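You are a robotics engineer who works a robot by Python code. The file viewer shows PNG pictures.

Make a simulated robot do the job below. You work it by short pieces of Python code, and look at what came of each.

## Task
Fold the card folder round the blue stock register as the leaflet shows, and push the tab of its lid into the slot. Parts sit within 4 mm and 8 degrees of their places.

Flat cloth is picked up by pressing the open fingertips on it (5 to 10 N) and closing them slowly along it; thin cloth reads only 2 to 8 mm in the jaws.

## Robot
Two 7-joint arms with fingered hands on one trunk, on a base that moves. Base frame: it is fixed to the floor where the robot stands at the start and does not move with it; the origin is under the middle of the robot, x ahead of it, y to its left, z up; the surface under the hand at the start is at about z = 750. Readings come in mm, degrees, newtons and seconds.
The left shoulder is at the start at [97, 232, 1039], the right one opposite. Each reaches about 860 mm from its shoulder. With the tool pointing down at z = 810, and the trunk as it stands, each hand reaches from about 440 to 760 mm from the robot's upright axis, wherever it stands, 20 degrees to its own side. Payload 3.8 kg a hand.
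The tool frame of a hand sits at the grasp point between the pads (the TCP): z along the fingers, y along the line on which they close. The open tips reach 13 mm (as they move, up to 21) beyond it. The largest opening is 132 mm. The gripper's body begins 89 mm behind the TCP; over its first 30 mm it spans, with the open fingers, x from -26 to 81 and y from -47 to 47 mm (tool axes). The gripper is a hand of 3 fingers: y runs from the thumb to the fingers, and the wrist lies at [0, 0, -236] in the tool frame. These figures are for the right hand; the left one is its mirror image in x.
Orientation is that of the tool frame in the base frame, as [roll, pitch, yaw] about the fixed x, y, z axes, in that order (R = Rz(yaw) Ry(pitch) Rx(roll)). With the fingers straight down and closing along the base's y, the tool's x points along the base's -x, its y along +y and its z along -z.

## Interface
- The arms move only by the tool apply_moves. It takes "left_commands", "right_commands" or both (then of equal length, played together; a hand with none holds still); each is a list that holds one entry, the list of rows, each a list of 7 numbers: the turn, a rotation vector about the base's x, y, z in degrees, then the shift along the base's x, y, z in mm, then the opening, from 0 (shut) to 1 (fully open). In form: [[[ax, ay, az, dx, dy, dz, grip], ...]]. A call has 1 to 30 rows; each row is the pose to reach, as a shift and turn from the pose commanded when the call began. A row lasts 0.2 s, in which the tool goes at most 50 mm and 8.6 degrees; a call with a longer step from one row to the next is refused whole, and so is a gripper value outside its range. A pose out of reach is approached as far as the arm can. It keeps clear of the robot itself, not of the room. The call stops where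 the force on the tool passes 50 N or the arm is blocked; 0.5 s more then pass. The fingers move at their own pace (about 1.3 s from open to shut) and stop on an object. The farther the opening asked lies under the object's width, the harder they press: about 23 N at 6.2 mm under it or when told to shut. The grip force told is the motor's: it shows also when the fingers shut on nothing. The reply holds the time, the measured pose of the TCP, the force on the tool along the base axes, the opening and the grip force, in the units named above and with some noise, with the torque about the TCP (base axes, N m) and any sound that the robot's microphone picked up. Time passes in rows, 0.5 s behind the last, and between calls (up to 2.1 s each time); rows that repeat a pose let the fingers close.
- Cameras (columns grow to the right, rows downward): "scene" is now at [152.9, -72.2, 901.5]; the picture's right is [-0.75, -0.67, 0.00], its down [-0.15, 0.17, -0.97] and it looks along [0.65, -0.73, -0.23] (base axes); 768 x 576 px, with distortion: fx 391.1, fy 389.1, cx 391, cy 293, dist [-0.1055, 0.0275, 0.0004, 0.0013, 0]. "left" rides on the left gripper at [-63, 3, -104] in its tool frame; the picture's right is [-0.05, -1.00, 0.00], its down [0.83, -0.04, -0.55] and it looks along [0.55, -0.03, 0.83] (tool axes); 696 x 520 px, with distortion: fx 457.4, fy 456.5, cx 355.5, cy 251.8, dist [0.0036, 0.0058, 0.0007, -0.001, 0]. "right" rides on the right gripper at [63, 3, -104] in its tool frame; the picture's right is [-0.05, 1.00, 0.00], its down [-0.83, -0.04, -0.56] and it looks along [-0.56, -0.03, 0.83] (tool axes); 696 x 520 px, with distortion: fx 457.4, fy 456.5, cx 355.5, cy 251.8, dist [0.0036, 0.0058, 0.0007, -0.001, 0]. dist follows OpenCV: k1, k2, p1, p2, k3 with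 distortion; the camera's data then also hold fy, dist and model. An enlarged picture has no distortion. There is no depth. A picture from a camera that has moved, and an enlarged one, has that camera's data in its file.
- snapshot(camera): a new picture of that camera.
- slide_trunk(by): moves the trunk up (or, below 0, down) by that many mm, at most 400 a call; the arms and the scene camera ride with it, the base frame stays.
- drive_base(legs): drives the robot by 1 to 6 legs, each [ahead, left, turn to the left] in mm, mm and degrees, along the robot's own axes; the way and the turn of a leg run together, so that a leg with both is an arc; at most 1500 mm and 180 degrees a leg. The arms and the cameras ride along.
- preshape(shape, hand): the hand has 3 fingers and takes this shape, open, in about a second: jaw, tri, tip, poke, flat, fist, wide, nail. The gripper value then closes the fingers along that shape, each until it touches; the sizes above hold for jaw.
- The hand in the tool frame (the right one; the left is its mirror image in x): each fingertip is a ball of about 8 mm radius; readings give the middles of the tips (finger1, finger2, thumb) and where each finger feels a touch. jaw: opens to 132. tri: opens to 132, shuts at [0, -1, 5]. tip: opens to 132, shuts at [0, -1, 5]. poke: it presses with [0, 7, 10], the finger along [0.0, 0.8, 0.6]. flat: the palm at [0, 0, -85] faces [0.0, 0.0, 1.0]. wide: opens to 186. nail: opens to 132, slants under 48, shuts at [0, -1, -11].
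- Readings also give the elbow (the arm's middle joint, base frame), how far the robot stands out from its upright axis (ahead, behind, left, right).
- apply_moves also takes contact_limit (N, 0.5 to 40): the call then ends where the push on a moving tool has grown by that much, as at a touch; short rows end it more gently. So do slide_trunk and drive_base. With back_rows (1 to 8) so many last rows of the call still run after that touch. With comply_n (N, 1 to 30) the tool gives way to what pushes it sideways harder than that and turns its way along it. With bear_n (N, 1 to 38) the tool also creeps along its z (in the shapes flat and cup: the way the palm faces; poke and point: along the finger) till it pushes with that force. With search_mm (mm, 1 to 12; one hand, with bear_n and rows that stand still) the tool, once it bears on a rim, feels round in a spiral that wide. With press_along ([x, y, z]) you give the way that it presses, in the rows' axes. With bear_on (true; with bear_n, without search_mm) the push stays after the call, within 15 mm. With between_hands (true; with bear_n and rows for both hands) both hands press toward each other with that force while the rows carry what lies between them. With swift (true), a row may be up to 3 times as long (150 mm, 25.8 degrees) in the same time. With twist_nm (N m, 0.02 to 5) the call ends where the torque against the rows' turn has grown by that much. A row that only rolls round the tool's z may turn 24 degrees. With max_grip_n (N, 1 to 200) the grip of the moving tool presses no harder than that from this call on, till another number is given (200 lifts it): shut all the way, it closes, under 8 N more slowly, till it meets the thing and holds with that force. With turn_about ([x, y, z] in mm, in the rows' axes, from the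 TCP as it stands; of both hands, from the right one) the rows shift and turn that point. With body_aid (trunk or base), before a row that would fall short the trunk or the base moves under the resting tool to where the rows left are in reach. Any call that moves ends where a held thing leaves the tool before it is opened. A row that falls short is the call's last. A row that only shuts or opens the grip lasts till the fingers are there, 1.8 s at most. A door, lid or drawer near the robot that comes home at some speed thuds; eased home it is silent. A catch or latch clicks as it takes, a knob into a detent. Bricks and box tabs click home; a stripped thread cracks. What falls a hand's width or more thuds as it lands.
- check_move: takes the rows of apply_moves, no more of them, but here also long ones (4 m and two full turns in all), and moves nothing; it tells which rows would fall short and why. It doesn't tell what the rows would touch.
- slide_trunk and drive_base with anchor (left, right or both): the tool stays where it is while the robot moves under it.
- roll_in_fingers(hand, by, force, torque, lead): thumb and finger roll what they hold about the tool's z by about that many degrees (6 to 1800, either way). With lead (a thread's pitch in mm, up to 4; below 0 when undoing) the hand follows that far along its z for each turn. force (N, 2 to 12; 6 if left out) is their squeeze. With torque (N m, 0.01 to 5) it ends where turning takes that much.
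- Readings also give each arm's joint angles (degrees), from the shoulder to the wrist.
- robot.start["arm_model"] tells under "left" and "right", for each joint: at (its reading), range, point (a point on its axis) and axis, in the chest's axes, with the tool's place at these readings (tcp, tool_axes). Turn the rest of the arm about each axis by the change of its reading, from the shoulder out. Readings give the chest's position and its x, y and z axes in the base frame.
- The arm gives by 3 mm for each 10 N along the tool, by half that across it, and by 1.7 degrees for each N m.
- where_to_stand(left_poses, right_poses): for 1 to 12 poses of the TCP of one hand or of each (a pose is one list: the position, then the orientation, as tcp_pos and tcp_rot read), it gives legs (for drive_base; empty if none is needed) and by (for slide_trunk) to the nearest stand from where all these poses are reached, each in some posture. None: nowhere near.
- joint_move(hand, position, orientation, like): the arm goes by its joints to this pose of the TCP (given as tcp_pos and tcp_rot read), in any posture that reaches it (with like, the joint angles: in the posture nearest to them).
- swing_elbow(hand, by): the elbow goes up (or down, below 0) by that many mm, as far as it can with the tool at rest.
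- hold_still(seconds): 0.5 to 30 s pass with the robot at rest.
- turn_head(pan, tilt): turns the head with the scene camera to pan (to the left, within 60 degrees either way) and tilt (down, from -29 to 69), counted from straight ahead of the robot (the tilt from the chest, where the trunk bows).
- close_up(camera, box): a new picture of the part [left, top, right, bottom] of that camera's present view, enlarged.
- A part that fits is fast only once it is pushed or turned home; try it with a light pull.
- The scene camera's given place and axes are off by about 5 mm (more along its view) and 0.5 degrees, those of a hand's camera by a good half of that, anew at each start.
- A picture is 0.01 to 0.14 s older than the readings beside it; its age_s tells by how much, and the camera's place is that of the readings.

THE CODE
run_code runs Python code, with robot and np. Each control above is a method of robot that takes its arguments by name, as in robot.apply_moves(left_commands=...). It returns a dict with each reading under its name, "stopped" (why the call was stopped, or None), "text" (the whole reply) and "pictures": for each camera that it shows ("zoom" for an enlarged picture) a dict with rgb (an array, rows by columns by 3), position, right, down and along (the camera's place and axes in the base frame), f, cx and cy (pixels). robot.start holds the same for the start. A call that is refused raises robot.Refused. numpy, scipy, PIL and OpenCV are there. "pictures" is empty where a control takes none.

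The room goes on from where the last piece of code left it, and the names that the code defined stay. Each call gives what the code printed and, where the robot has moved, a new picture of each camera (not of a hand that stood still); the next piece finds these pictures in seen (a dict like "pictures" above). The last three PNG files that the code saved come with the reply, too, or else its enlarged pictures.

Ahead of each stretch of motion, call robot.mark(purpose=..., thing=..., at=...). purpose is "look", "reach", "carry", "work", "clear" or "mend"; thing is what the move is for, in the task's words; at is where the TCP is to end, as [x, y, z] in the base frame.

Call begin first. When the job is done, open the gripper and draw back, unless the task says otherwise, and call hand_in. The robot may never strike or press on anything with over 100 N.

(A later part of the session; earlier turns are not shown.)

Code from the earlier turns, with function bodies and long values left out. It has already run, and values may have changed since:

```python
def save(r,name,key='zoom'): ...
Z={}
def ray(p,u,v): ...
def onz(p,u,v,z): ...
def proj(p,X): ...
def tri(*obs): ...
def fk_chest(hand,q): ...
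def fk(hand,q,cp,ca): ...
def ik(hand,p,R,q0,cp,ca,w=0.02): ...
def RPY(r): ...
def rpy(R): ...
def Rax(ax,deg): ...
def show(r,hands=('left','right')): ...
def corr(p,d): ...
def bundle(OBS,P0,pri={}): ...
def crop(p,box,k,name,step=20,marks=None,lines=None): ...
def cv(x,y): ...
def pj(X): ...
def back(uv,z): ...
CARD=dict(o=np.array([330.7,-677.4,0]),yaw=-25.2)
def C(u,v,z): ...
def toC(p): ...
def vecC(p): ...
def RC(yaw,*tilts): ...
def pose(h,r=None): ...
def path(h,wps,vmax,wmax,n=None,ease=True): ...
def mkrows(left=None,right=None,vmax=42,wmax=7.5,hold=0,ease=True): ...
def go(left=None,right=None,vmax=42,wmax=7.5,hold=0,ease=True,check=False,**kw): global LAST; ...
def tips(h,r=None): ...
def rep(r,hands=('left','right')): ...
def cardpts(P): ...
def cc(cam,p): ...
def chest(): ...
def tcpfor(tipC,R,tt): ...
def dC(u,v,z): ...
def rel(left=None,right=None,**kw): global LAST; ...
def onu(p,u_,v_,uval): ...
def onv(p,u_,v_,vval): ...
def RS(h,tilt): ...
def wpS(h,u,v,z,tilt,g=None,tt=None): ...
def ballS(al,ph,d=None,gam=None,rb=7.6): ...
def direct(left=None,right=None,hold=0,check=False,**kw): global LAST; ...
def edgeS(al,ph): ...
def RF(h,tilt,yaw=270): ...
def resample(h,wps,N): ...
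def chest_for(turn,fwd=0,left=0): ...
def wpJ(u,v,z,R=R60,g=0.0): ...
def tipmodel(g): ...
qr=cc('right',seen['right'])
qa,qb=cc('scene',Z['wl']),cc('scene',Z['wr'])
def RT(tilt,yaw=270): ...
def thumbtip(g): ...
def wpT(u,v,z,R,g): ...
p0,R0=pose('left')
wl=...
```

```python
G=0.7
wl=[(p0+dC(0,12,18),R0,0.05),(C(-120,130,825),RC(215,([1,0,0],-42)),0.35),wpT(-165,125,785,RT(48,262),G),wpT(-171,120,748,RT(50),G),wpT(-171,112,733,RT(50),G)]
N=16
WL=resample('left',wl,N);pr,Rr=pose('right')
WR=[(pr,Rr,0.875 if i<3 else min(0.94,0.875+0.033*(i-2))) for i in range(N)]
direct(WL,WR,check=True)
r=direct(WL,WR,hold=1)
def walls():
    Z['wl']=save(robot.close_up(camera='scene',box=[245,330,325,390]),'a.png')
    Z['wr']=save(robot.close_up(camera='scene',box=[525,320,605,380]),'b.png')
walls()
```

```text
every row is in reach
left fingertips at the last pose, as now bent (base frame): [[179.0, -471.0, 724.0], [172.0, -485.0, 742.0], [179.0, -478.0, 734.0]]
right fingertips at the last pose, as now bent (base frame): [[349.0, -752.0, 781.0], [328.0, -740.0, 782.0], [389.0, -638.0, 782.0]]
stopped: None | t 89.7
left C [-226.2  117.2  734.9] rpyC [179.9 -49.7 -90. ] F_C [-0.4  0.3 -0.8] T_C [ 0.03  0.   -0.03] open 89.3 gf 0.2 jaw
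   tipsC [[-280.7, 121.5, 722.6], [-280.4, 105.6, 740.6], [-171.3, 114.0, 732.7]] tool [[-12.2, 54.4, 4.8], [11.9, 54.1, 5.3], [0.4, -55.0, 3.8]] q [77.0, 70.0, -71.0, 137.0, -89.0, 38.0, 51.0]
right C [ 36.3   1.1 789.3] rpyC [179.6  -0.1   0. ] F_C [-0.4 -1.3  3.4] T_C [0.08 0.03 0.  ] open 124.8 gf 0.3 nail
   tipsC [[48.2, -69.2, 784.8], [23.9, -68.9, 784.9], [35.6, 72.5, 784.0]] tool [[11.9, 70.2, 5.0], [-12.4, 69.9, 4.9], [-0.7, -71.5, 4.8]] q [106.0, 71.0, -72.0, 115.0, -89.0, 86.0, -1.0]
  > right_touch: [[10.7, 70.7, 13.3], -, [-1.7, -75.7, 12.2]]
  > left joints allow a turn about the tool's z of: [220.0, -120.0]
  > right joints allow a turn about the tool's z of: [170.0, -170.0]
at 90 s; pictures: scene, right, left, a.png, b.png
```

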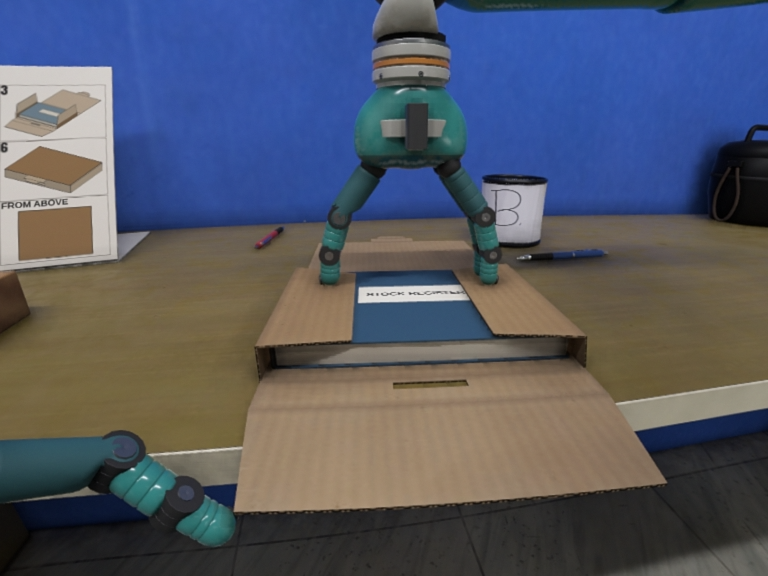

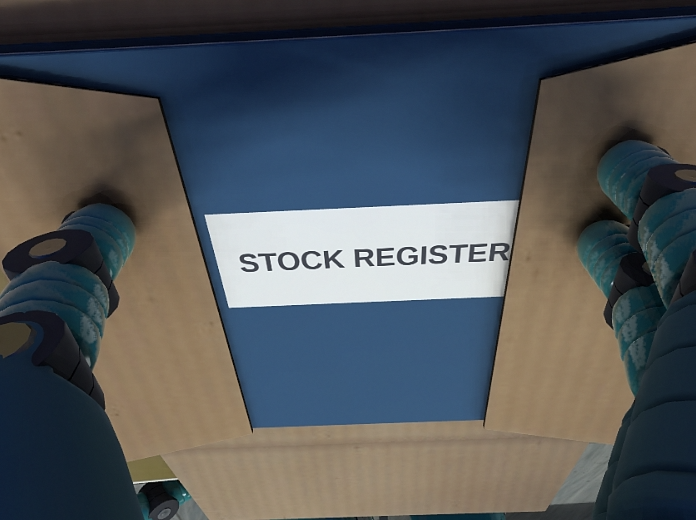

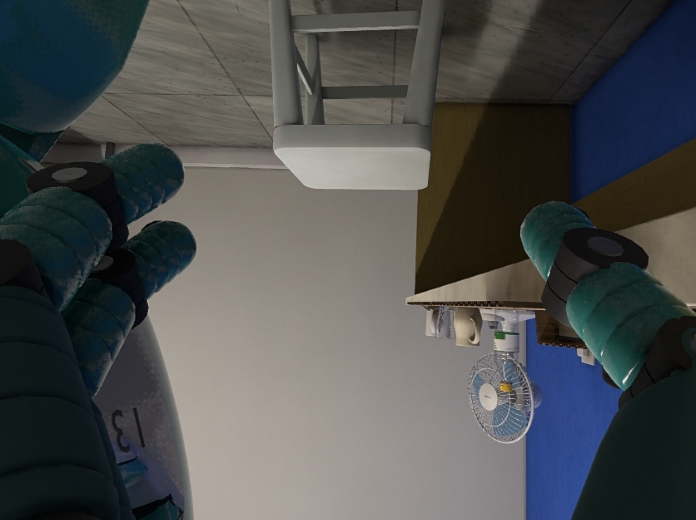

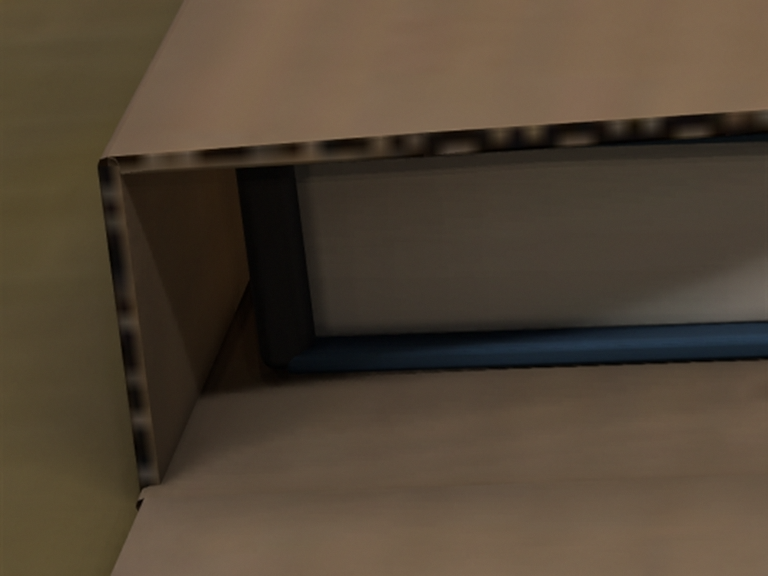

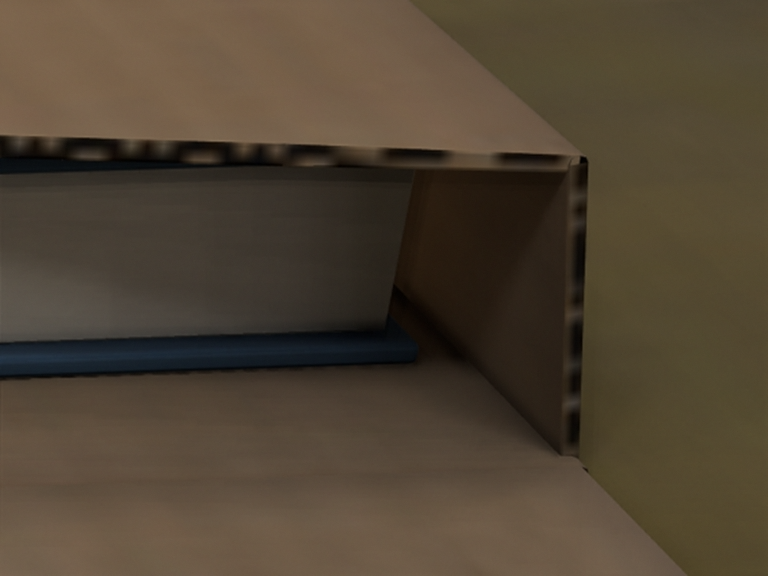

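```python
def wallang(pl,pr_):
    for k,(b,t) in(('wl',pl),('wr',pr_)):
        q=cc('scene',Z[k]);B,T=onu(q,*b,-80.6),onu(q,*t,-80.6);print(k,B,T,'lean in',round(np.degrees(np.arctan2(abs(B[1])-abs(T[1]),T[2]-B[2])),1))
wallang(((149,484),(110,165)),((571,455),(578,164)))
robot.mark(purpose='work',thing='both side flaps',at=list(pose('right')[0]+dC(0,-2,-2)))
r=rel(right=[(0,0,-1.2,0.94),(0,-1,-1.8,0.97),(0,-2,-2,1.0),(0,-2,-2,1.0),(0,-2,-2,1.0)])
walls()
```

```text
wl [-80.6  110.49 752.34] [-80.6  109.89 777.54] lean in 1.4
wr [ -80.6  -109.65  751.85] [ -80.6  -105.32  776.76] lean in 9.8
stopped: None | t 91.2
right C [ 35.6  -0.3 785.9] rpyC [179.6  -0.1   0.1] F_C [1.1 0.4 2.4] T_C [-0.09 -0.01  0.05] open 131.2 gf 0.1 nail
   tipsC [[48.3, -74.9, 781.7], [23.9, -75.2, 781.2], [34.8, 76.7, 781.7]] tool [[12.6, 74.6, 4.7], [-11.8, 74.9, 5.2], [-0.7, -77.0, 3.7]] q [106.0, 71.0, -72.0, 115.0, -89.0, 86.0, -1.0]
  > left_mean force: [-0.08, -0.14, 0.3]
  > right_mean force: [0.47, 0.4, 4.51]
  > right_touch: [[12.5, 75.0, 12.0], [-12.5, 75.8, 11.4], [0.4, -77.3, 11.0]]
  > right joints allow a turn about the tool's z of: [170.0, -170.0]
at 91 s; pictures: scene, right, a.png, b.png
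```

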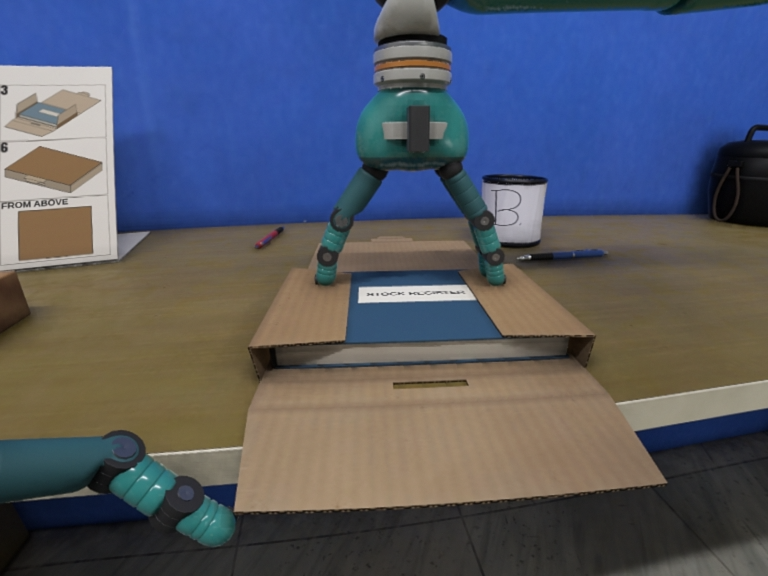

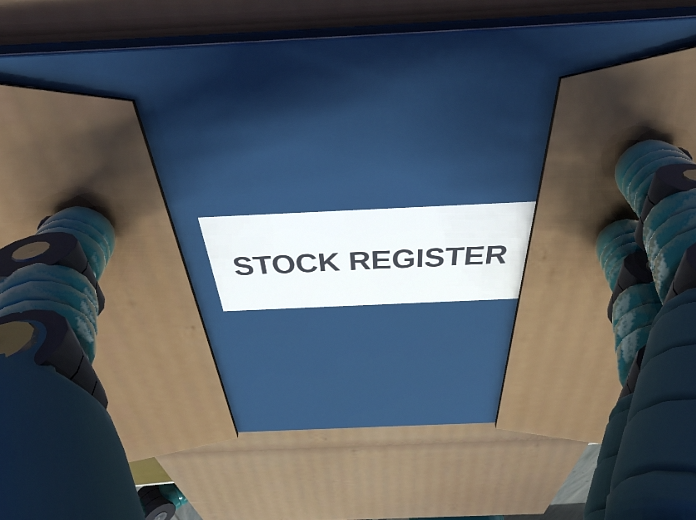

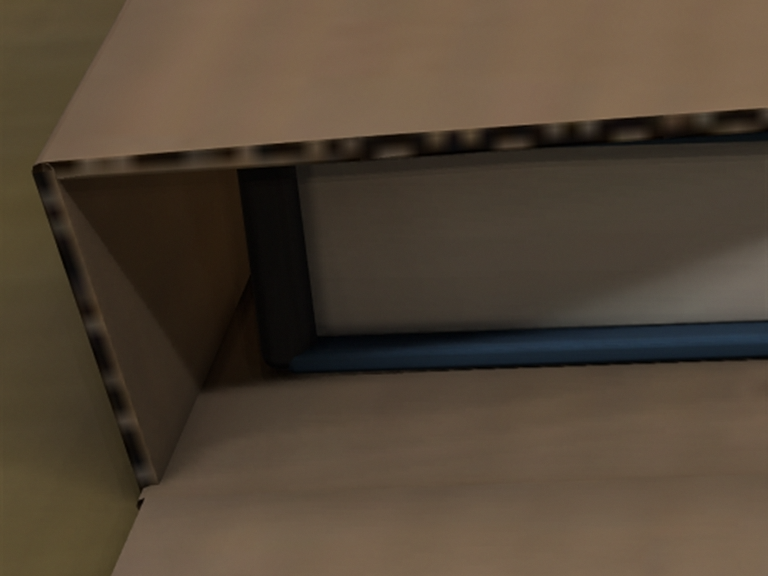

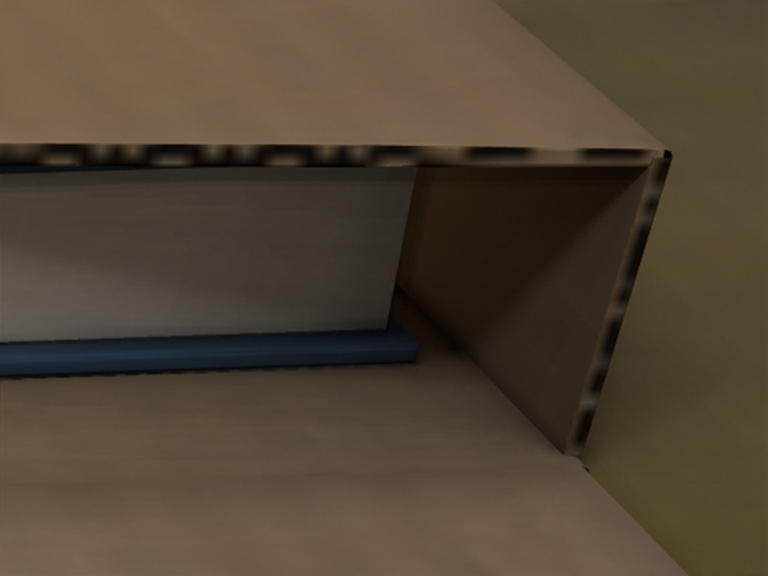

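```python
wallang(((148,484),(43,172)),((574,455),(663,158)))
def ballF(al,ph,d,rb=8.5):
    a=np.radians(al);ps=np.radians(al+ph)
    H2=np.array([81.1,751.2])+29.1*np.array([np.cos(a),np.sin(a)]);t=np.array([np.cos(ps),np.sin(ps)]);n=np.array([np.sin(ps),-np.cos(ps)])
    b=H2+d*t+(rb+.75)*n;return -b[0],b[1]
pts=[(-171,101,733),(-171,90,734)]+[(ballF(a,f,d,rb)[0],87,ballF(a,f,d,rb)[1]) for a,f,d,rb in[(3,2,59,15),(9,6,58,15),(17,11,57,14),(25,17,56,13),(34,22,55,12),(44,26,54,10),(54,28,53,9),(64,29,52,8.5),(74,30,51,8.5),(82,31,50,8.5),(87,33,49,8.5),(89,36,48,8.5)]]
print(np.array(pts).T)
WL=[wpT(u,v,z,RT(50),G) for u,v,z in pts];pr,Rr=pose('right')
WR=[(pr+dC(0,-1.1,0),Rr,0.97)]*len(WL)
robot.mark(purpose='work',thing='front flap',at=list(WL[-1][0]))
r=direct(WL,WR,hold=1)
Z['t']=save(robot.close_up(camera='scene',box=[200,170,640,430]),'a.png')
```

```text
wl [-80.6  110.56 752.28] [-80.6  114.32 777.11] lean in -8.6
wr [ -80.6 -109.8  751.8] [ -80.6  -111.57  776.98] lean in -4.0
[[-171.   -171.   -170.31 -169.94 -166.18 -158.29 -146.55 -130.6  -115.24 -100.37  -85.76  -74.13  -66.13  -61.65]
 [ 101.     90.     87.     87.     87.     87.     87.     87.     87.     87.     87.     87.     87.     87.  ]
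 [ 733.    734.    742.18  755.55  773.44  790.75  805.94  818.48  825.87  829.77  830.9   829.66  827.32  824.92]]
stopped: None | t 94.8
left C [-116.9   89.4  829.3] rpyC [179.9 -49.7 -90.1] F_C [-3.6  0.9  0.8] T_C [-0.02  0.04 -0.03] open 92.2 gf 0.1 jaw
   tipsC [[-171.3, 93.8, 817.0], [-171.0, 77.9, 835.0], [-63.5, 85.4, 825.9]] tool [[-12.2, 54.4, 4.8], [11.9, 54.1, 5.3], [0.0, -53.4, 5.1]] q [93.0, 59.0, -62.0, 122.0, -72.0, 50.0, 53.0]
right C [ 35.9  -2.  788.3] rpyC [179.9  -0.2   0. ] F_C [0.7 0.6 6.1] T_C [-0.01 -0.02  0.03] open 127.4 gf 0.4 nail
   tipsC [[47.5, -72.7, 783.7], [23.4, -73.3, 783.3], [35.5, 71.2, 783.9]] tool [[11.6, 70.7, 4.8], [-12.5, 71.3, 5.1], [-0.4, -73.2, 4.3]] q [106.0, 71.0, -72.0, 115.0, -89.0, 86.0, -1.0]
  > left_touch: [-, -, [-5.8, -59.3, 14.4]]
  > right_touch: [[11.3, 73.8, 12.0], [-11.5, 74.1, 12.7], [-1.2, -76.9, 12.2]]
  > left joints allow a turn about the tool's z of: [230.0, -220.0]
  > right joints allow a turn about the tool's z of: [170.0, -170.0]
at 95 s; pictures: scene, right, left, a.png
```

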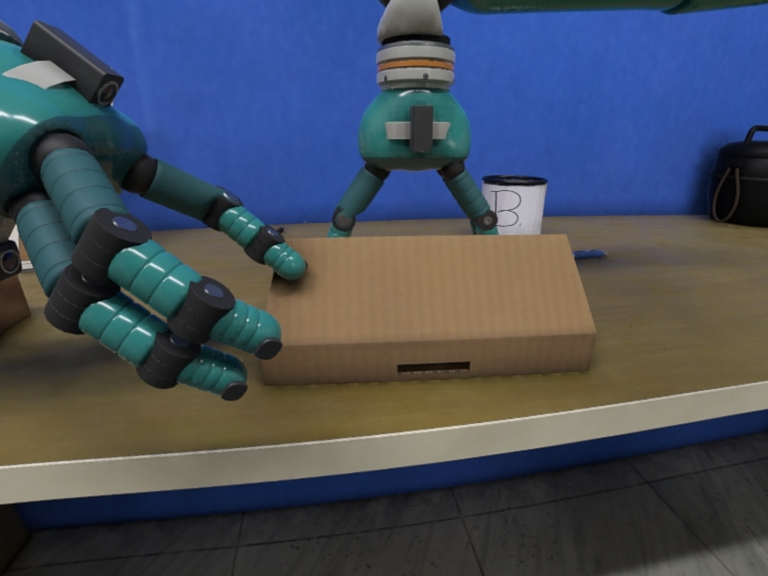

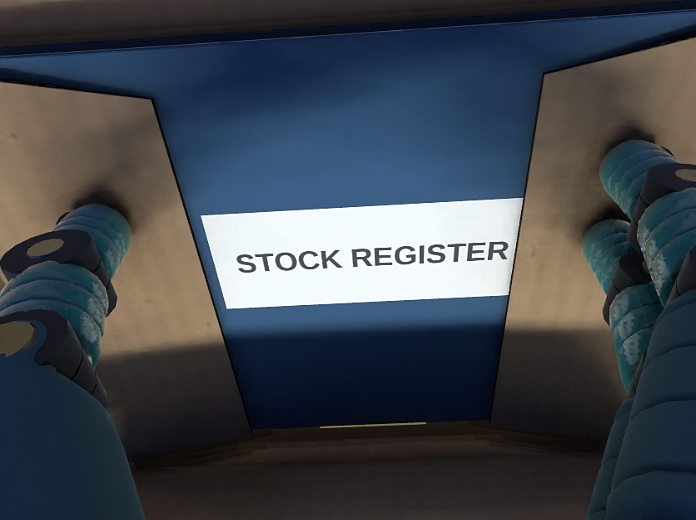

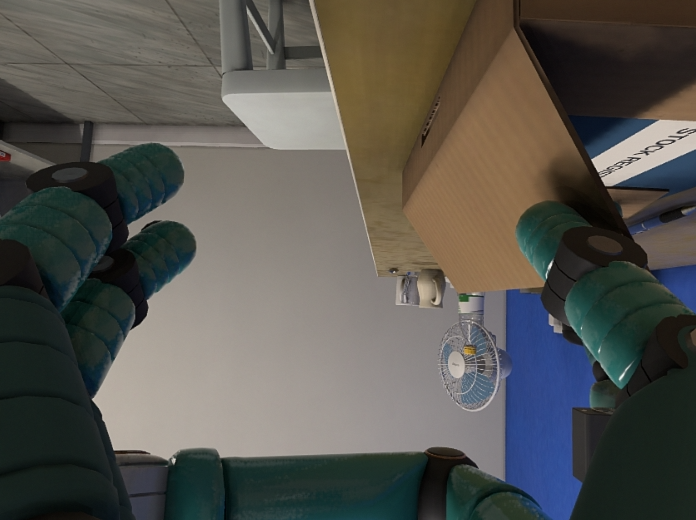

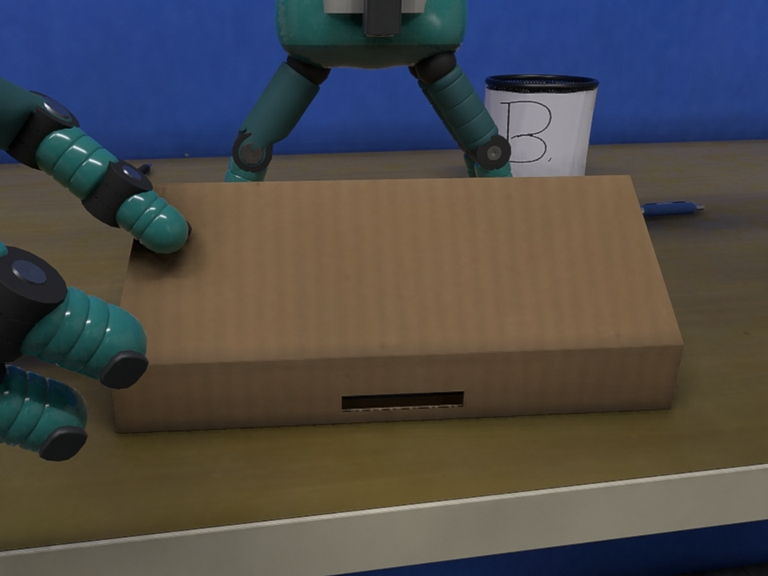

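```python
q=cc('scene',Z['t']);ql=cc('left',seen['left'])
print('bottom',toC(onz(q,117,433,751)),toC(onz(q,672,409,751)))
print('hinge R',onv(q,683,345,-110.3),'flap R',onv(q,630,175,-98.1))
print('left cam: hinge',onv(ql,517,27,110.3),'edge',onv(ql,600,180,103))
print('hinge R tri',toC(tri((q,683,345),(ql,403,208))[0]),'bottom R',toC(tri((q,672,409),(ql,402,171))[0]),'flap R',toC(tri((q,630,175),(ql,455,292))[0]))
for uv in [(342,397),(464,391),(342,410),(464,405)]: print('slot',onu(q,*uv,-82))
```

```text
bottom [-82.92 107.37 751.  ] [ -81.21 -113.09  751.  ]
hinge R [ -83.19 -110.3   781.29] flap R [-45.74 -98.1  839.18]
left cam: hinge [-82.25 110.3  781.95] edge [-58.94 103.   815.46]
hinge R tri [ -78.97 -113.31  778.8 ] bottom R [ -80.67 -113.45  750.9 ] flap R [-43.52 -99.39 838.2 ]
slot [-82.    21.09 762.8 ]
slot [-82.   -26.48 763.51]
slot [-82.    21.06 756.93]
slot [-82.   -26.97 757.12]
at 95 s; pictures: none, as the robot has not moved
```

```python
qr=cc('right',seen['right'])
for n,uv in dict(lf=(152,98),ln=(251,431),rf=(544,73),rn=(489,420)).items(): print(n,toC(onz(qr,*uv,774.5)))
print('label',toC(onz(qr,201,215,772)),toC(onz(qr,226,308,772)),'book back edge',toC(onz(qr,10,56,772)),toC(onz(qr,680,13,772)))
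```

```text
lf [ 68.84  48.7  774.5 ]
ln [-66.19  48.01 774.5 ]
rf [ 69.67 -48.46 774.5 ]
rn [-64.46 -49.31 774.5 ]
label [ 33.85  45.5  772.  ] [ -2.25  45.6  772.  ] book back edge [ 79.82  81.03 772.  ] [ 80.73 -78.61 772.  ]
at 95 s; pictures: none, as the robot has not moved
```

```python
def cam_at(h,cam,pC,rpyC):
    p,R=pose(h);R2=Rax([0,0,1],CARD['yaw'])@RPY(rpyC);p2=C(*pC);q=dict(cam)
    q['position']=p2+R2@R.T@(cam['position']-p)
    for k in('right','down','along'): q[k]=R2@R.T@cam[k]
    return q
def rel_edges(q,lf,ln,rf,rn,l1,l2):
    E=[toC(onz(q,*uv,774.5)) for uv in(lf,ln,rf,rn)];L=[toC(onz(q,*uv,772)) for uv in(l1,l2)]
    lv=(L[0][1]+L[1][1])/2
    at=lambda a,b:a[1]+(b[1]-a[1])*(16-a[0])/(b[0]-a[0])
    print('label',round(lv,2),'left-label',round(at(E[0],E[1])-lv,2),'right-label',round(at(E[2],E[3])-lv,2))
rel_edges(cam_at('right',qr,(35.6,-0.3,785.9),(179.6,-0.1,0.1)),(133,100),(238,437),(560,77),(496,427),(198,217),(223,311))
rel_edges(cam_at('right',qr,(36.3,1.1,789.3),(179.6,-0.1,0.)),(158,97),(253,432),(540,80),(484,426),(204,215),(229,308))
rel_edges(qr,(152,98),(251,431),(544,73),(489,420),(201,215),(226,308))
```

```text
label 47.24 left-label 6.88 right-label -97.32
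label 47.94 left-label 2.63 right-label -93.11
label 45.55 left-label 2.88 right-label -94.35
at 95 s; pictures: none, as the robot has not moved
```

```python
pts=[]
for i,(an,rr) in enumerate([(66,48.5),(58,48),(49,47),(40,46),(31,45),(23,44),(17,43.5),(13,43),(11.5,43)]):
    pts.append((-81+rr*np.cos(np.radians(an)),85.4+4.6*min(1,i/6),780.5+rr*np.sin(np.radians(an)),50+10*min(1,i/6)))
print(np.array(pts).T)
WL=[wpT(u,v,z,RT(t),G) for u,v,z,t in pts]
robot.mark(purpose='work',thing='front flap',at=list(WL[-1][0]))
r=direct(WL,None,hold=1)
r=rel(left=[(0,0,0)]*4,bear_n=8,bear_on=True,press_along=[0,0,-1])
Z['t']=save(robot.close_up(camera='scene',box=[200,200,640,430]),'a.png')
```

```text
[[-61.27 -55.56 -50.17 -45.76 -42.43 -40.5  -39.4  -39.1  -38.86]
 [ 85.4   86.17  86.93  87.7   88.47  89.23  90.    90.    90.  ]
 [824.81 821.21 815.97 810.07 803.68 797.69 793.22 790.17 789.07]
 [ 50.    51.67  53.33  55.    56.67  58.33  60.    60.    60.  ]]
stopped: None | t 97.3
left C [-92.6  93.6 790.8] rpyC [-179.5  -60.4  -90.1] F_C [1.5 0.8 2.9] T_C [-0.05 -0.16  0.02] open 92.8 gf 0.2 jaw
   tipsC [[-146.9, 95.1, 777.6], [-146.6, 82.8, 798.3], [-35.3, 90.9, 789.0]] tool [[-12.2, 54.4, 4.8], [11.9, 54.1, 5.3], [-0.3, -57.2, 3.7]] q [81.0, 55.0, -59.0, 112.0, -64.0, 48.0, 33.0]
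  > left_touch: [-, -, [-5.2, -62.1, 12.8]]
  > right_touch: [[11.2, 74.3, 11.9], [-12.7, 74.6, 11.8], [-0.8, -77.9, 11.9]]
  > left joints allow a turn about the tool's z of: [210.0, -240.0]
stopped: None | t 98.5
left C [-92.4  94.4 789.9] rpyC [-178.1  -60.5  -91.3] F_C [0.9 0.1 7. ] T_C [-0.05 -0.42 -0.02] open 92.0 gf 0.0 jaw
   tipsC [[-146.6, 95.9, 776.0], [-146.6, 83.6, 796.8], [-36.3, 90.8, 789.3]] tool [[-12.2, 54.4, 4.8], [11.9, 54.1, 5.3], [0.6, -56.1, 4.2]] q [81.0, 55.0, -58.0, 112.0, -65.0, 47.0, 32.0]
  > left_mean force: [1.33, 0.02, 5.63]
  > left_still pressing with: 8
  > left_touch: [-, -, [-5.0, -60.7, 12.9]]
  > right_mean force: [0.52, -0.33, 6.28]
  > right_touch: [[11.7, 73.6, 12.0], [-12.8, 73.8, 12.7], [-1.3, -77.4, 11.6]]
  > left joints allow a turn about the tool's z of: [210.0, -240.0]
at 99 s; pictures: scene, left, a.png
```

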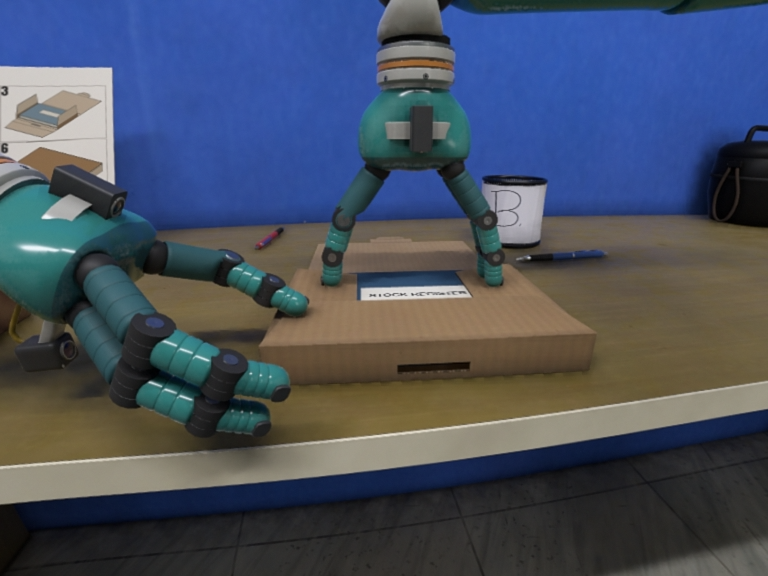

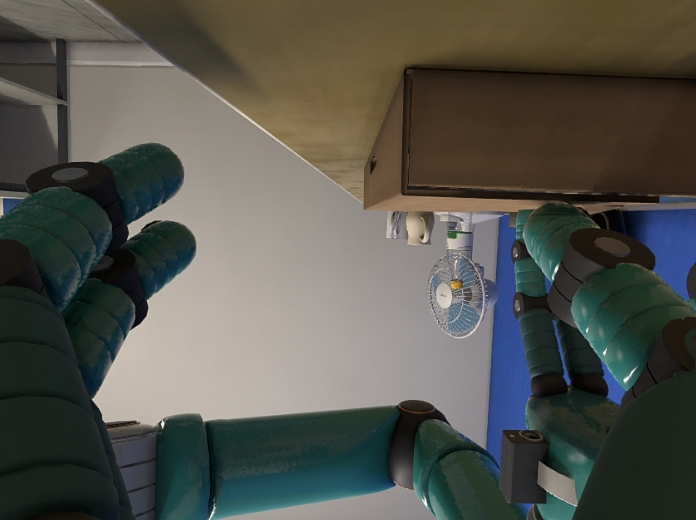

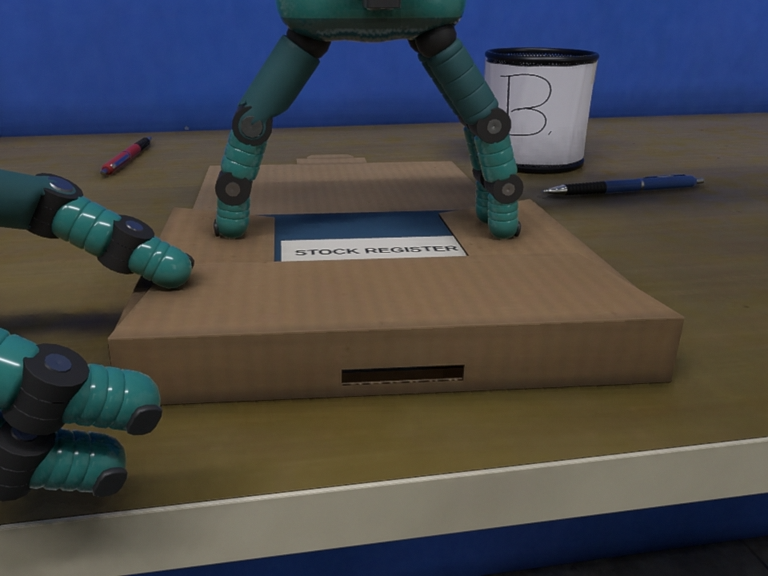

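```python
def RLd(t,yaw=90): return RC(yaw,([0,1,0],t))
FT2=np.array([0,29.3,-11.1])
def wpL(u,v,z,t,g=0.33,tt=None): return (tcpfor((u,v,z),RLd(t),FT2 if tt is None else tt),RLd(t),g)
pr,Rr=pose('right')
wr=[(pr+[0,0,22],Rr,0.97),(C(150,-40,825),RC(45),0.6),wpL(288,-64,790,4),wpL(290,-64,770,4)]
robot.mark(purpose='reach',thing='lid of the card folder',at=list(wr[-1][0]))
go(right=wr,check=True)
r=go(right=wr,hold=1)
Z['t']=save(robot.close_up(camera='scene',box=[200,170,640,430]),'a.png')
```

```text
16 rows: every row is in reach
right fingertips at the last pose, as now bent (base frame): [[608.0, -865.0, 747.0], [599.0, -887.0, 747.0], [473.0, -815.0, 759.0]]
stopped: None | t 102.4
right C [261.9 -63.9 758.3] rpyC [-176.     0.3   89.9] F_C [0.4 0.2 0.3] T_C [-0.03 -0.    0.02] open 40.3 gf 0.1 nail
   tipsC [[290.8, -52.2, 766.8], [290.7, -75.9, 767.9], [234.0, -63.5, 772.3]] tool [[11.7, 28.2, -10.6], [-12.0, 28.1, -11.5], [0.2, -28.8, -12.0]] q [106.0, 55.0, -71.0, 47.0, -88.0, 90.0, -144.0]
  > left_still pressing with: 8
  > left_touch: [-, -, [-5.6, -60.4, 13.9]]
  > right joints allow a turn about the tool's z of: [310.0, -20.0]
at 102 s; pictures: scene, right, a.png
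```

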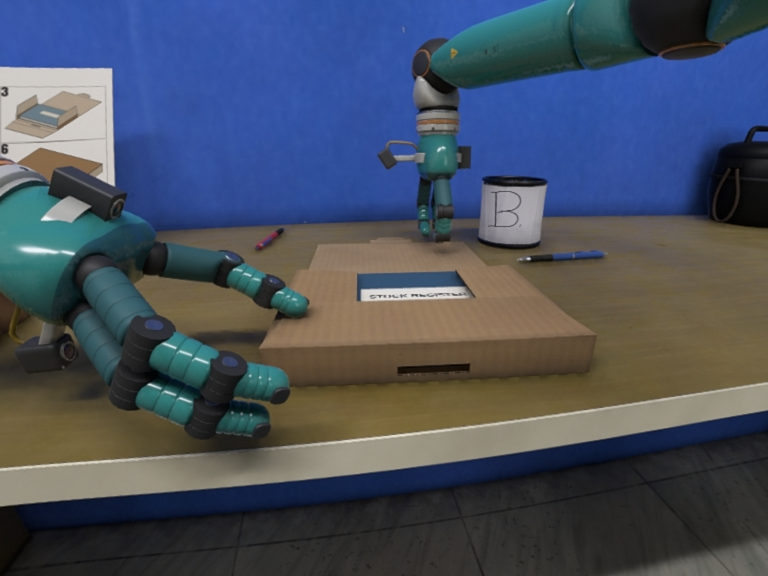

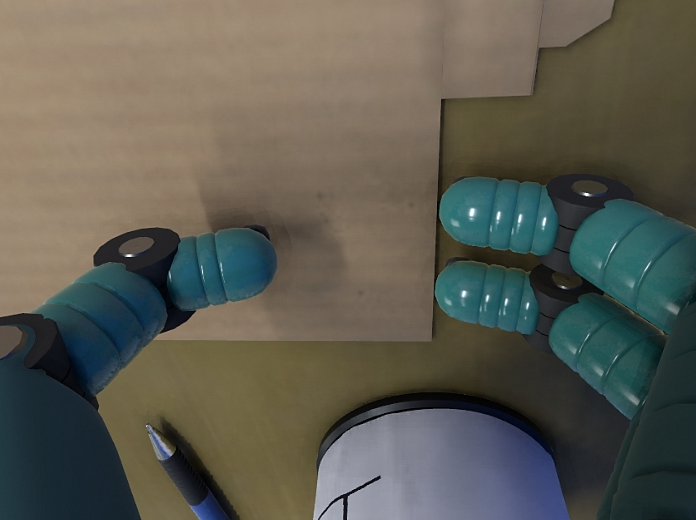

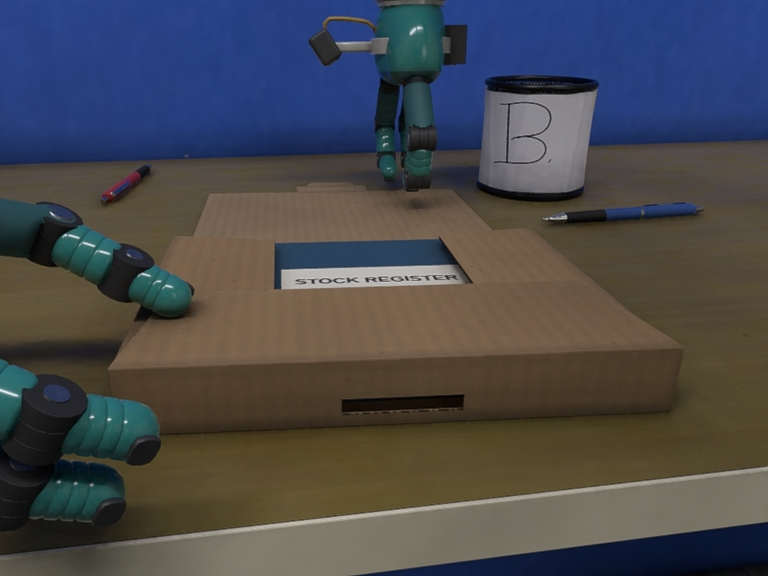

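```python
qr=cc('right',seen['right'])
for n,uv in dict(corner=(432,341),strapbase=(441,99),strapend=(533,95),tonguebase=(539,48),tonguemid=(565,46),tonguetip=(612,18),side=(160,340)).items(): print(n,toC(onz(qr,*uv,751.9)))
```

```text
corner [ 281.22 -109.19  751.9 ]
strapbase [280.25 -31.63 751.9 ]
strapend [300.83 -31.43 751.9 ]
tonguebase [300.51 -21.53 751.9 ]
tonguemid [305.85 -21.36 751.9 ]
tonguetip [314.16 -16.41 751.9 ]
side [ 188.86 -110.28  751.9 ]
at 102 s; pictures: none, as the robot has not moved
```

```python
robot.mark(purpose='work',thing='lid of the card folder',at=list(wpL(283,-64,758,4)[0]))
r=rel(right=[(-1,0,-3),(-2,0,-6),(-2.5,0,-7.5)]+[(-2.5,0,-7.5)]*3,bear_n=3)
t=tips('right')[:2].mean(0);dd=283.2-t[0];print(dd)
r=rel(right=[(dd*k/5,0,0) for k in range(1,6)]+[(dd,0,0)]*3,bear_n=3)
```

```text
stopped: None | t 104.0
right C [258.  -63.5 748. ] rpyC [-176.5    0.1   89.9] F_C [-1.   0.2  3.6] T_C [-0.01 -0.04  0.02] open 42.3 gf 0.1 nail
   tipsC [[287.5, -51.9, 756.7], [286.8, -75.2, 757.0], [228.0, -63.1, 761.9]] tool [[11.6, 28.9, -10.5], [-11.7, 28.2, -10.7], [0.3, -30.8, -12.0]] q [104.0, 55.0, -71.0, 49.0, -89.0, 88.0, -143.0]
  > left_mean force: [0.52, -0.29, 7.59]
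  > left_still pressing with: 8
  > left_touch: [-, -, [-5.0, -61.9, 12.8]]
  > right_mean force: [-0.04, 0.51, 2.97]
  > right_touch: [[12.1, 24.9, -3.0], [-10.9, 25.5, -3.4], -]
  > right joints allow a turn about the tool's z of: [310.0, -30.0]
-3.9329373868277457
stopped: None | t 106.1
right C [255.3 -63.5 749.1] rpyC [-176.5    0.2   89.8] F_C [ 1.3 -0.4  2.6] T_C [-0.01 -0.07  0.01] open 43.5 gf 0.1 nail
   tipsC [[286.3, -51.7, 758.0], [287.4, -75.2, 758.0], [225.3, -63.1, 763.0]] tool [[11.9, 30.3, -10.8], [-11.6, 31.5, -10.8], [0.3, -30.8, -12.0]] q [104.0, 56.0, -71.0, 51.0, -89.0, 88.0, -142.0]
  > left_mean force: [1.0, 0.23, 7.6]
  > left_still pressing with: 8
  > left_touch: [-, -, [-5.6, -61.6, 12.9]]
  > right_mean force: [0.98, -0.53, 3.27]
  > right_touch: [[11.5, 26.0, -3.0], [-11.0, 25.6, -3.2], -]
  > right joints allow a turn about the tool's z of: [310.0, -30.0]
at 106 s; pictures: scene, right
```

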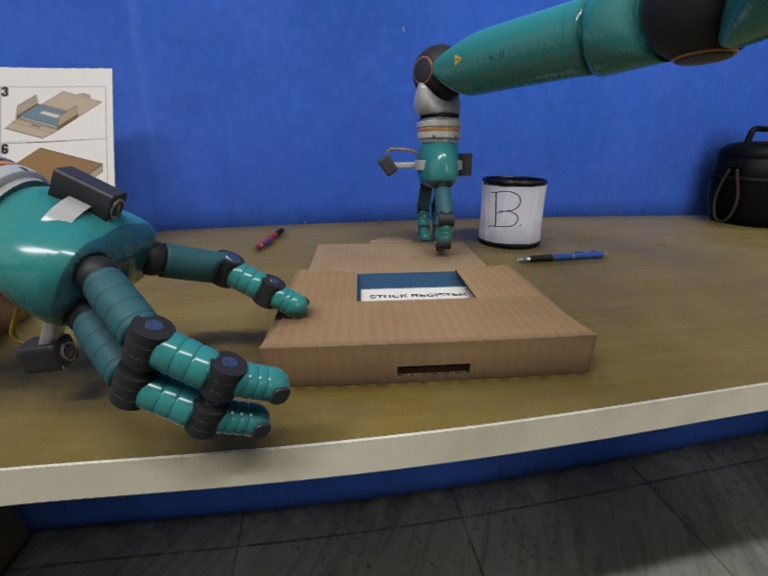

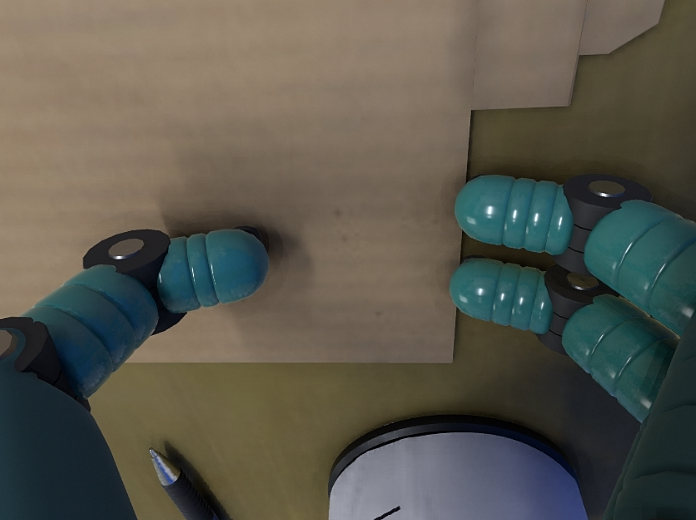

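```python
r=rel(right=[(-2.5*k/3,0,0) for k in range(1,4)]+[(-2.5,0,0)]*4,bear_n=3)
```

```text
stopped: None | t 107.9
right C [253.3 -63.6 747.9] rpyC [-176.5    0.2   89.9] F_C [ 5.4 -0.4  1.9] T_C [ 0.03 -0.06  0.01] open 43.3 gf 0.0 nail
   tipsC [[284.2, -51.7, 756.8], [283.5, -74.8, 757.5], [223.3, -63.2, 761.8]] tool [[11.9, 30.3, -10.8], [-11.2, 29.6, -11.4], [0.3, -30.8, -12.0]] q [104.0, 57.0, -71.0, 52.0, -89.0, 88.0, -141.0]
  > left_mean force: [0.51, 0.18, 8.03]
  > left_still pressing with: 8
  > left_touch: [-, -, [-4.8, -61.3, 12.9]]
  > right_mean force: [4.96, -2.43, 2.78]
  > right_touch: [[10.6, 25.2, -4.3], [-13.4, 26.7, -3.5], -]
  > right joints allow a turn about the tool's z of: [310.0, -30.0]
at 108 s; pictures: scene
```

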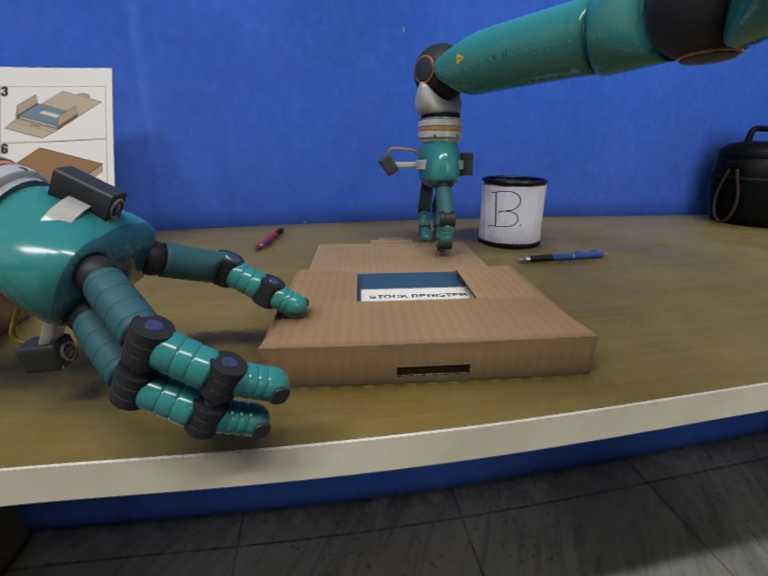

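```python
def edgeL(al,ph):
    a=np.radians(al);ps=np.radians(al+ph)
    return np.array([81.5,751.2])+32.2*np.array([np.cos(a),np.sin(a)])+166.5*np.array([np.cos(ps),np.sin(ps)])
e0=edgeL(0,0)
seq=[(0,1),(0,4),(0,9),(0,16),(0,24),(0.5,32),(2,39),(5,45),(9,50),(14,53),(18,54),(20,54),(20,54)]
rows=[((edgeL(*s)-e0)[0],0,(edgeL(*s)-e0)[1]+1.0) for s in seq];print(np.array(rows).T)
robot.mark(purpose='work',thing='lid of the card folder',at=list(pose('right')[0]+dC(*rows[-1])))
r=rel(right=rows)
```

```text
[[  -0.03   -0.41   -2.05   -6.45  -14.39  -26.08  -40.86  -59.6   -81.14 -102.4  -116.62 -122.55 -122.55]
 [   0.      0.      0.      0.      0.      0.      0.      0.      0.      0.      0.      0.      0.  ]
 [   3.91   12.61   27.05   46.89   68.72   90.74  111.36  131.35  148.76  162.05  169.3   172.06  172.06]]
stopped: None | t 111.1
right C [128.7 -64.1 920.5] rpyC [-176.2    0.2   90. ] F_C [ 0.4  1.  -0.8] T_C [-0.01  0.02  0.  ] open 42.4 gf 0.0 nail
   tipsC [[159.7, -52.2, 929.2], [158.1, -76.9, 929.9], [98.8, -63.7, 934.5]] tool [[11.9, 30.3, -10.8], [-12.8, 28.7, -11.3], [0.3, -30.8, -12.0]] q [114.0, 76.0, -63.0, 91.0, -78.0, 104.0, -116.0]
  > left_still pressing with: 8
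  > left_touch: [-, -, [-5.1, -60.9, 12.5]]
  > right joints allow a turn about the tool's z of: [290.0, -50.0]
at 111 s; pictures: scene, right
```

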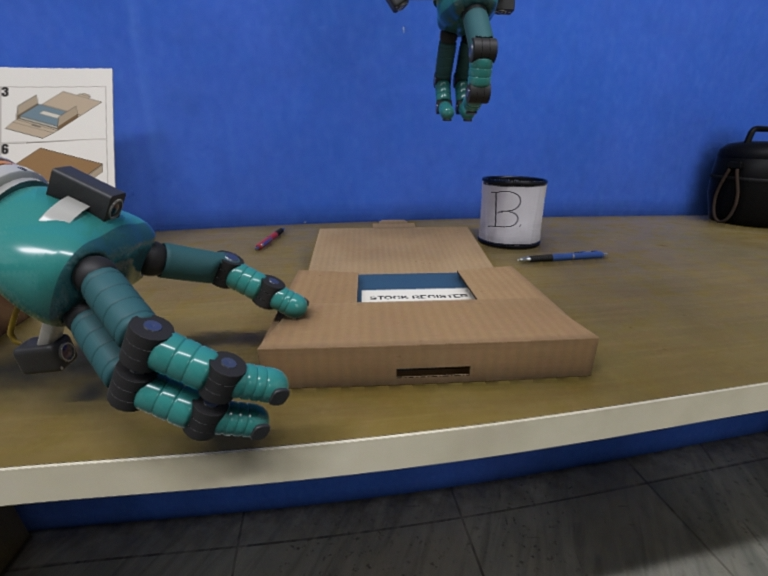

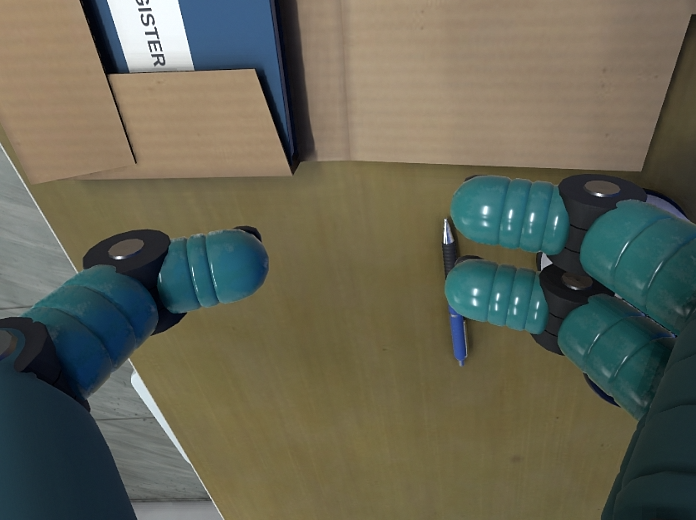

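```python
qr=cc('right',seen['right']);qs=cc('scene',seen['scene'])
Z['t']=save(robot.close_up(camera='scene',box=[290,205,510,310]),'a.png')
Z['t2']=save(robot.close_up(camera='scene',box=[240,300,620,410]),'b.png')
print('lid corner R',toC(tri((qr,643,171),(qs,468,227))[0]),tri((qr,643,171),(qs,468,227))[1])
print('k',toC(onz(qr,300,161,751.9)),'crease',toC(onz(qr,351,160,751.9)))
print('front',toC(onz(qs,262,388,751)),toC(onz(qs,591,376,751)))
print('side flap far corner',toC(onz(qr,255,68,777)),toC(onz(qr,292,175,778)))
```

```text
lid corner R [ 274.83 -113.15  775.8 ] [1.0, 1.0]
k [  78.29 -111.28  751.9 ] crease [ 110.69 -111.4   751.9 ]
front [-84.03 109.14 751.  ] [ -86.2  -111.53  751.  ]
side flap far corner [ 66.65 -49.63 777.  ] [  78.28 -109.11  778.  ]
at 111 s; pictures: a.png, b.png
```

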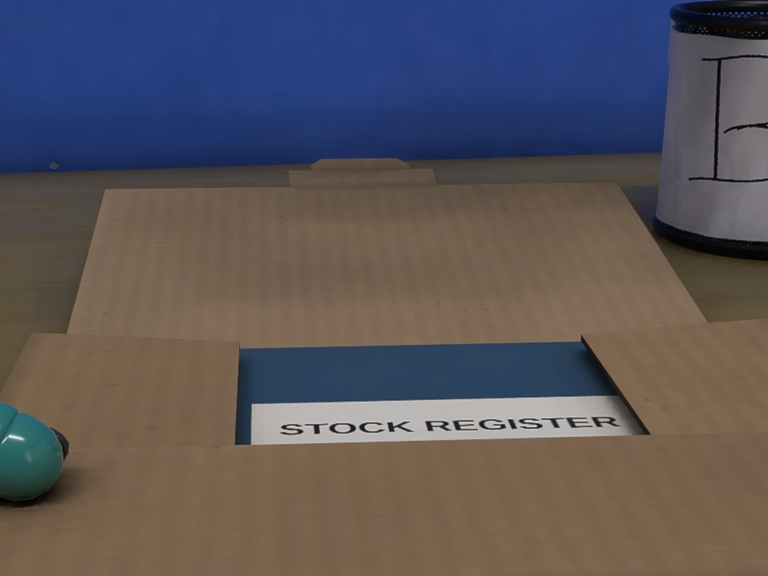

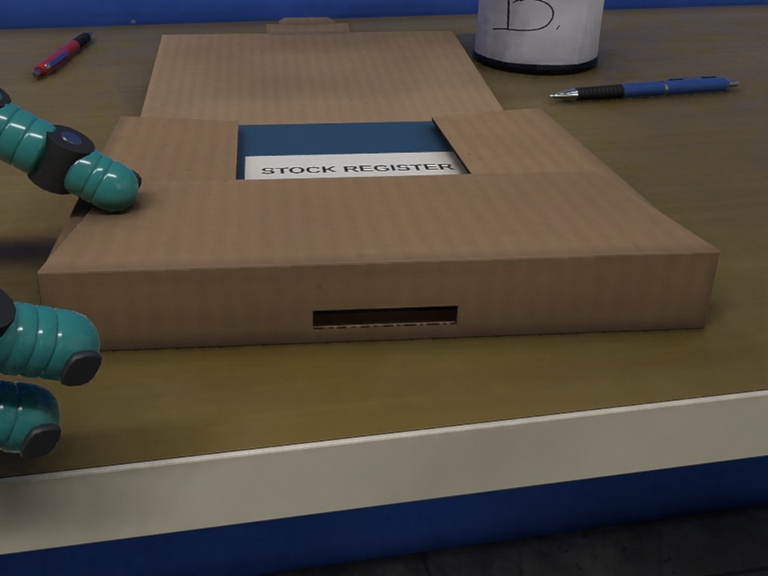

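```python
B1=np.array([78.3,751.2])
def ballL(al,ph,d,rb=8.3):
    a=np.radians(al);ps=np.radians(al+ph)
    H2=B1+32.2*np.array([np.cos(a),np.sin(a)]);t=np.array([np.cos(ps),np.sin(ps)]);n=np.array([np.sin(ps),-np.cos(ps)])
    return H2+d*t+(rb+.75)*n
wr=[wpL(240,-64,880,8),wpL(285,-64,815,11),wpL(290,-64,778,13),wpL(287,-64,765,13),wpL(277,-64,764.5,13)]
go(right=wr,check=True)
robot.mark(purpose='mend',thing='lid of the card folder',at=list(wr[-1][0]))
r=go(right=wr,vmax=34)
```

```text
8 rows: every row is in reach
right fingertips at the last pose, as now bent (base frame): [[560.0, -842.0, 764.0], [549.0, -863.0, 764.0], [501.0, -828.0, 779.0]]
stopped: None | t 113.4
right C [245.  -63.1 759.5] rpyC [-167.1    0.    89.9] F_C [0.2 0.3 0.4] T_C [-0.   -0.01  0.05] open 42.7 gf 0.0 nail
   tipsC [[276.9, -51.3, 763.3], [276.8, -75.2, 763.4], [217.6, -62.7, 778.1]] tool [[11.9, 30.3, -10.8], [-12.0, 30.2, -10.9], [0.3, -30.8, -12.0]] q [107.0, 48.0, -70.0, 31.0, -87.0, 98.0, -153.0]
  > left_still pressing with: 8
  > left_touch: [-, -, [-4.8, -61.3, 13.7]]
  > right joints allow a turn about the tool's z of: [320.0, -20.0]
at 113 s; pictures: scene, right
```

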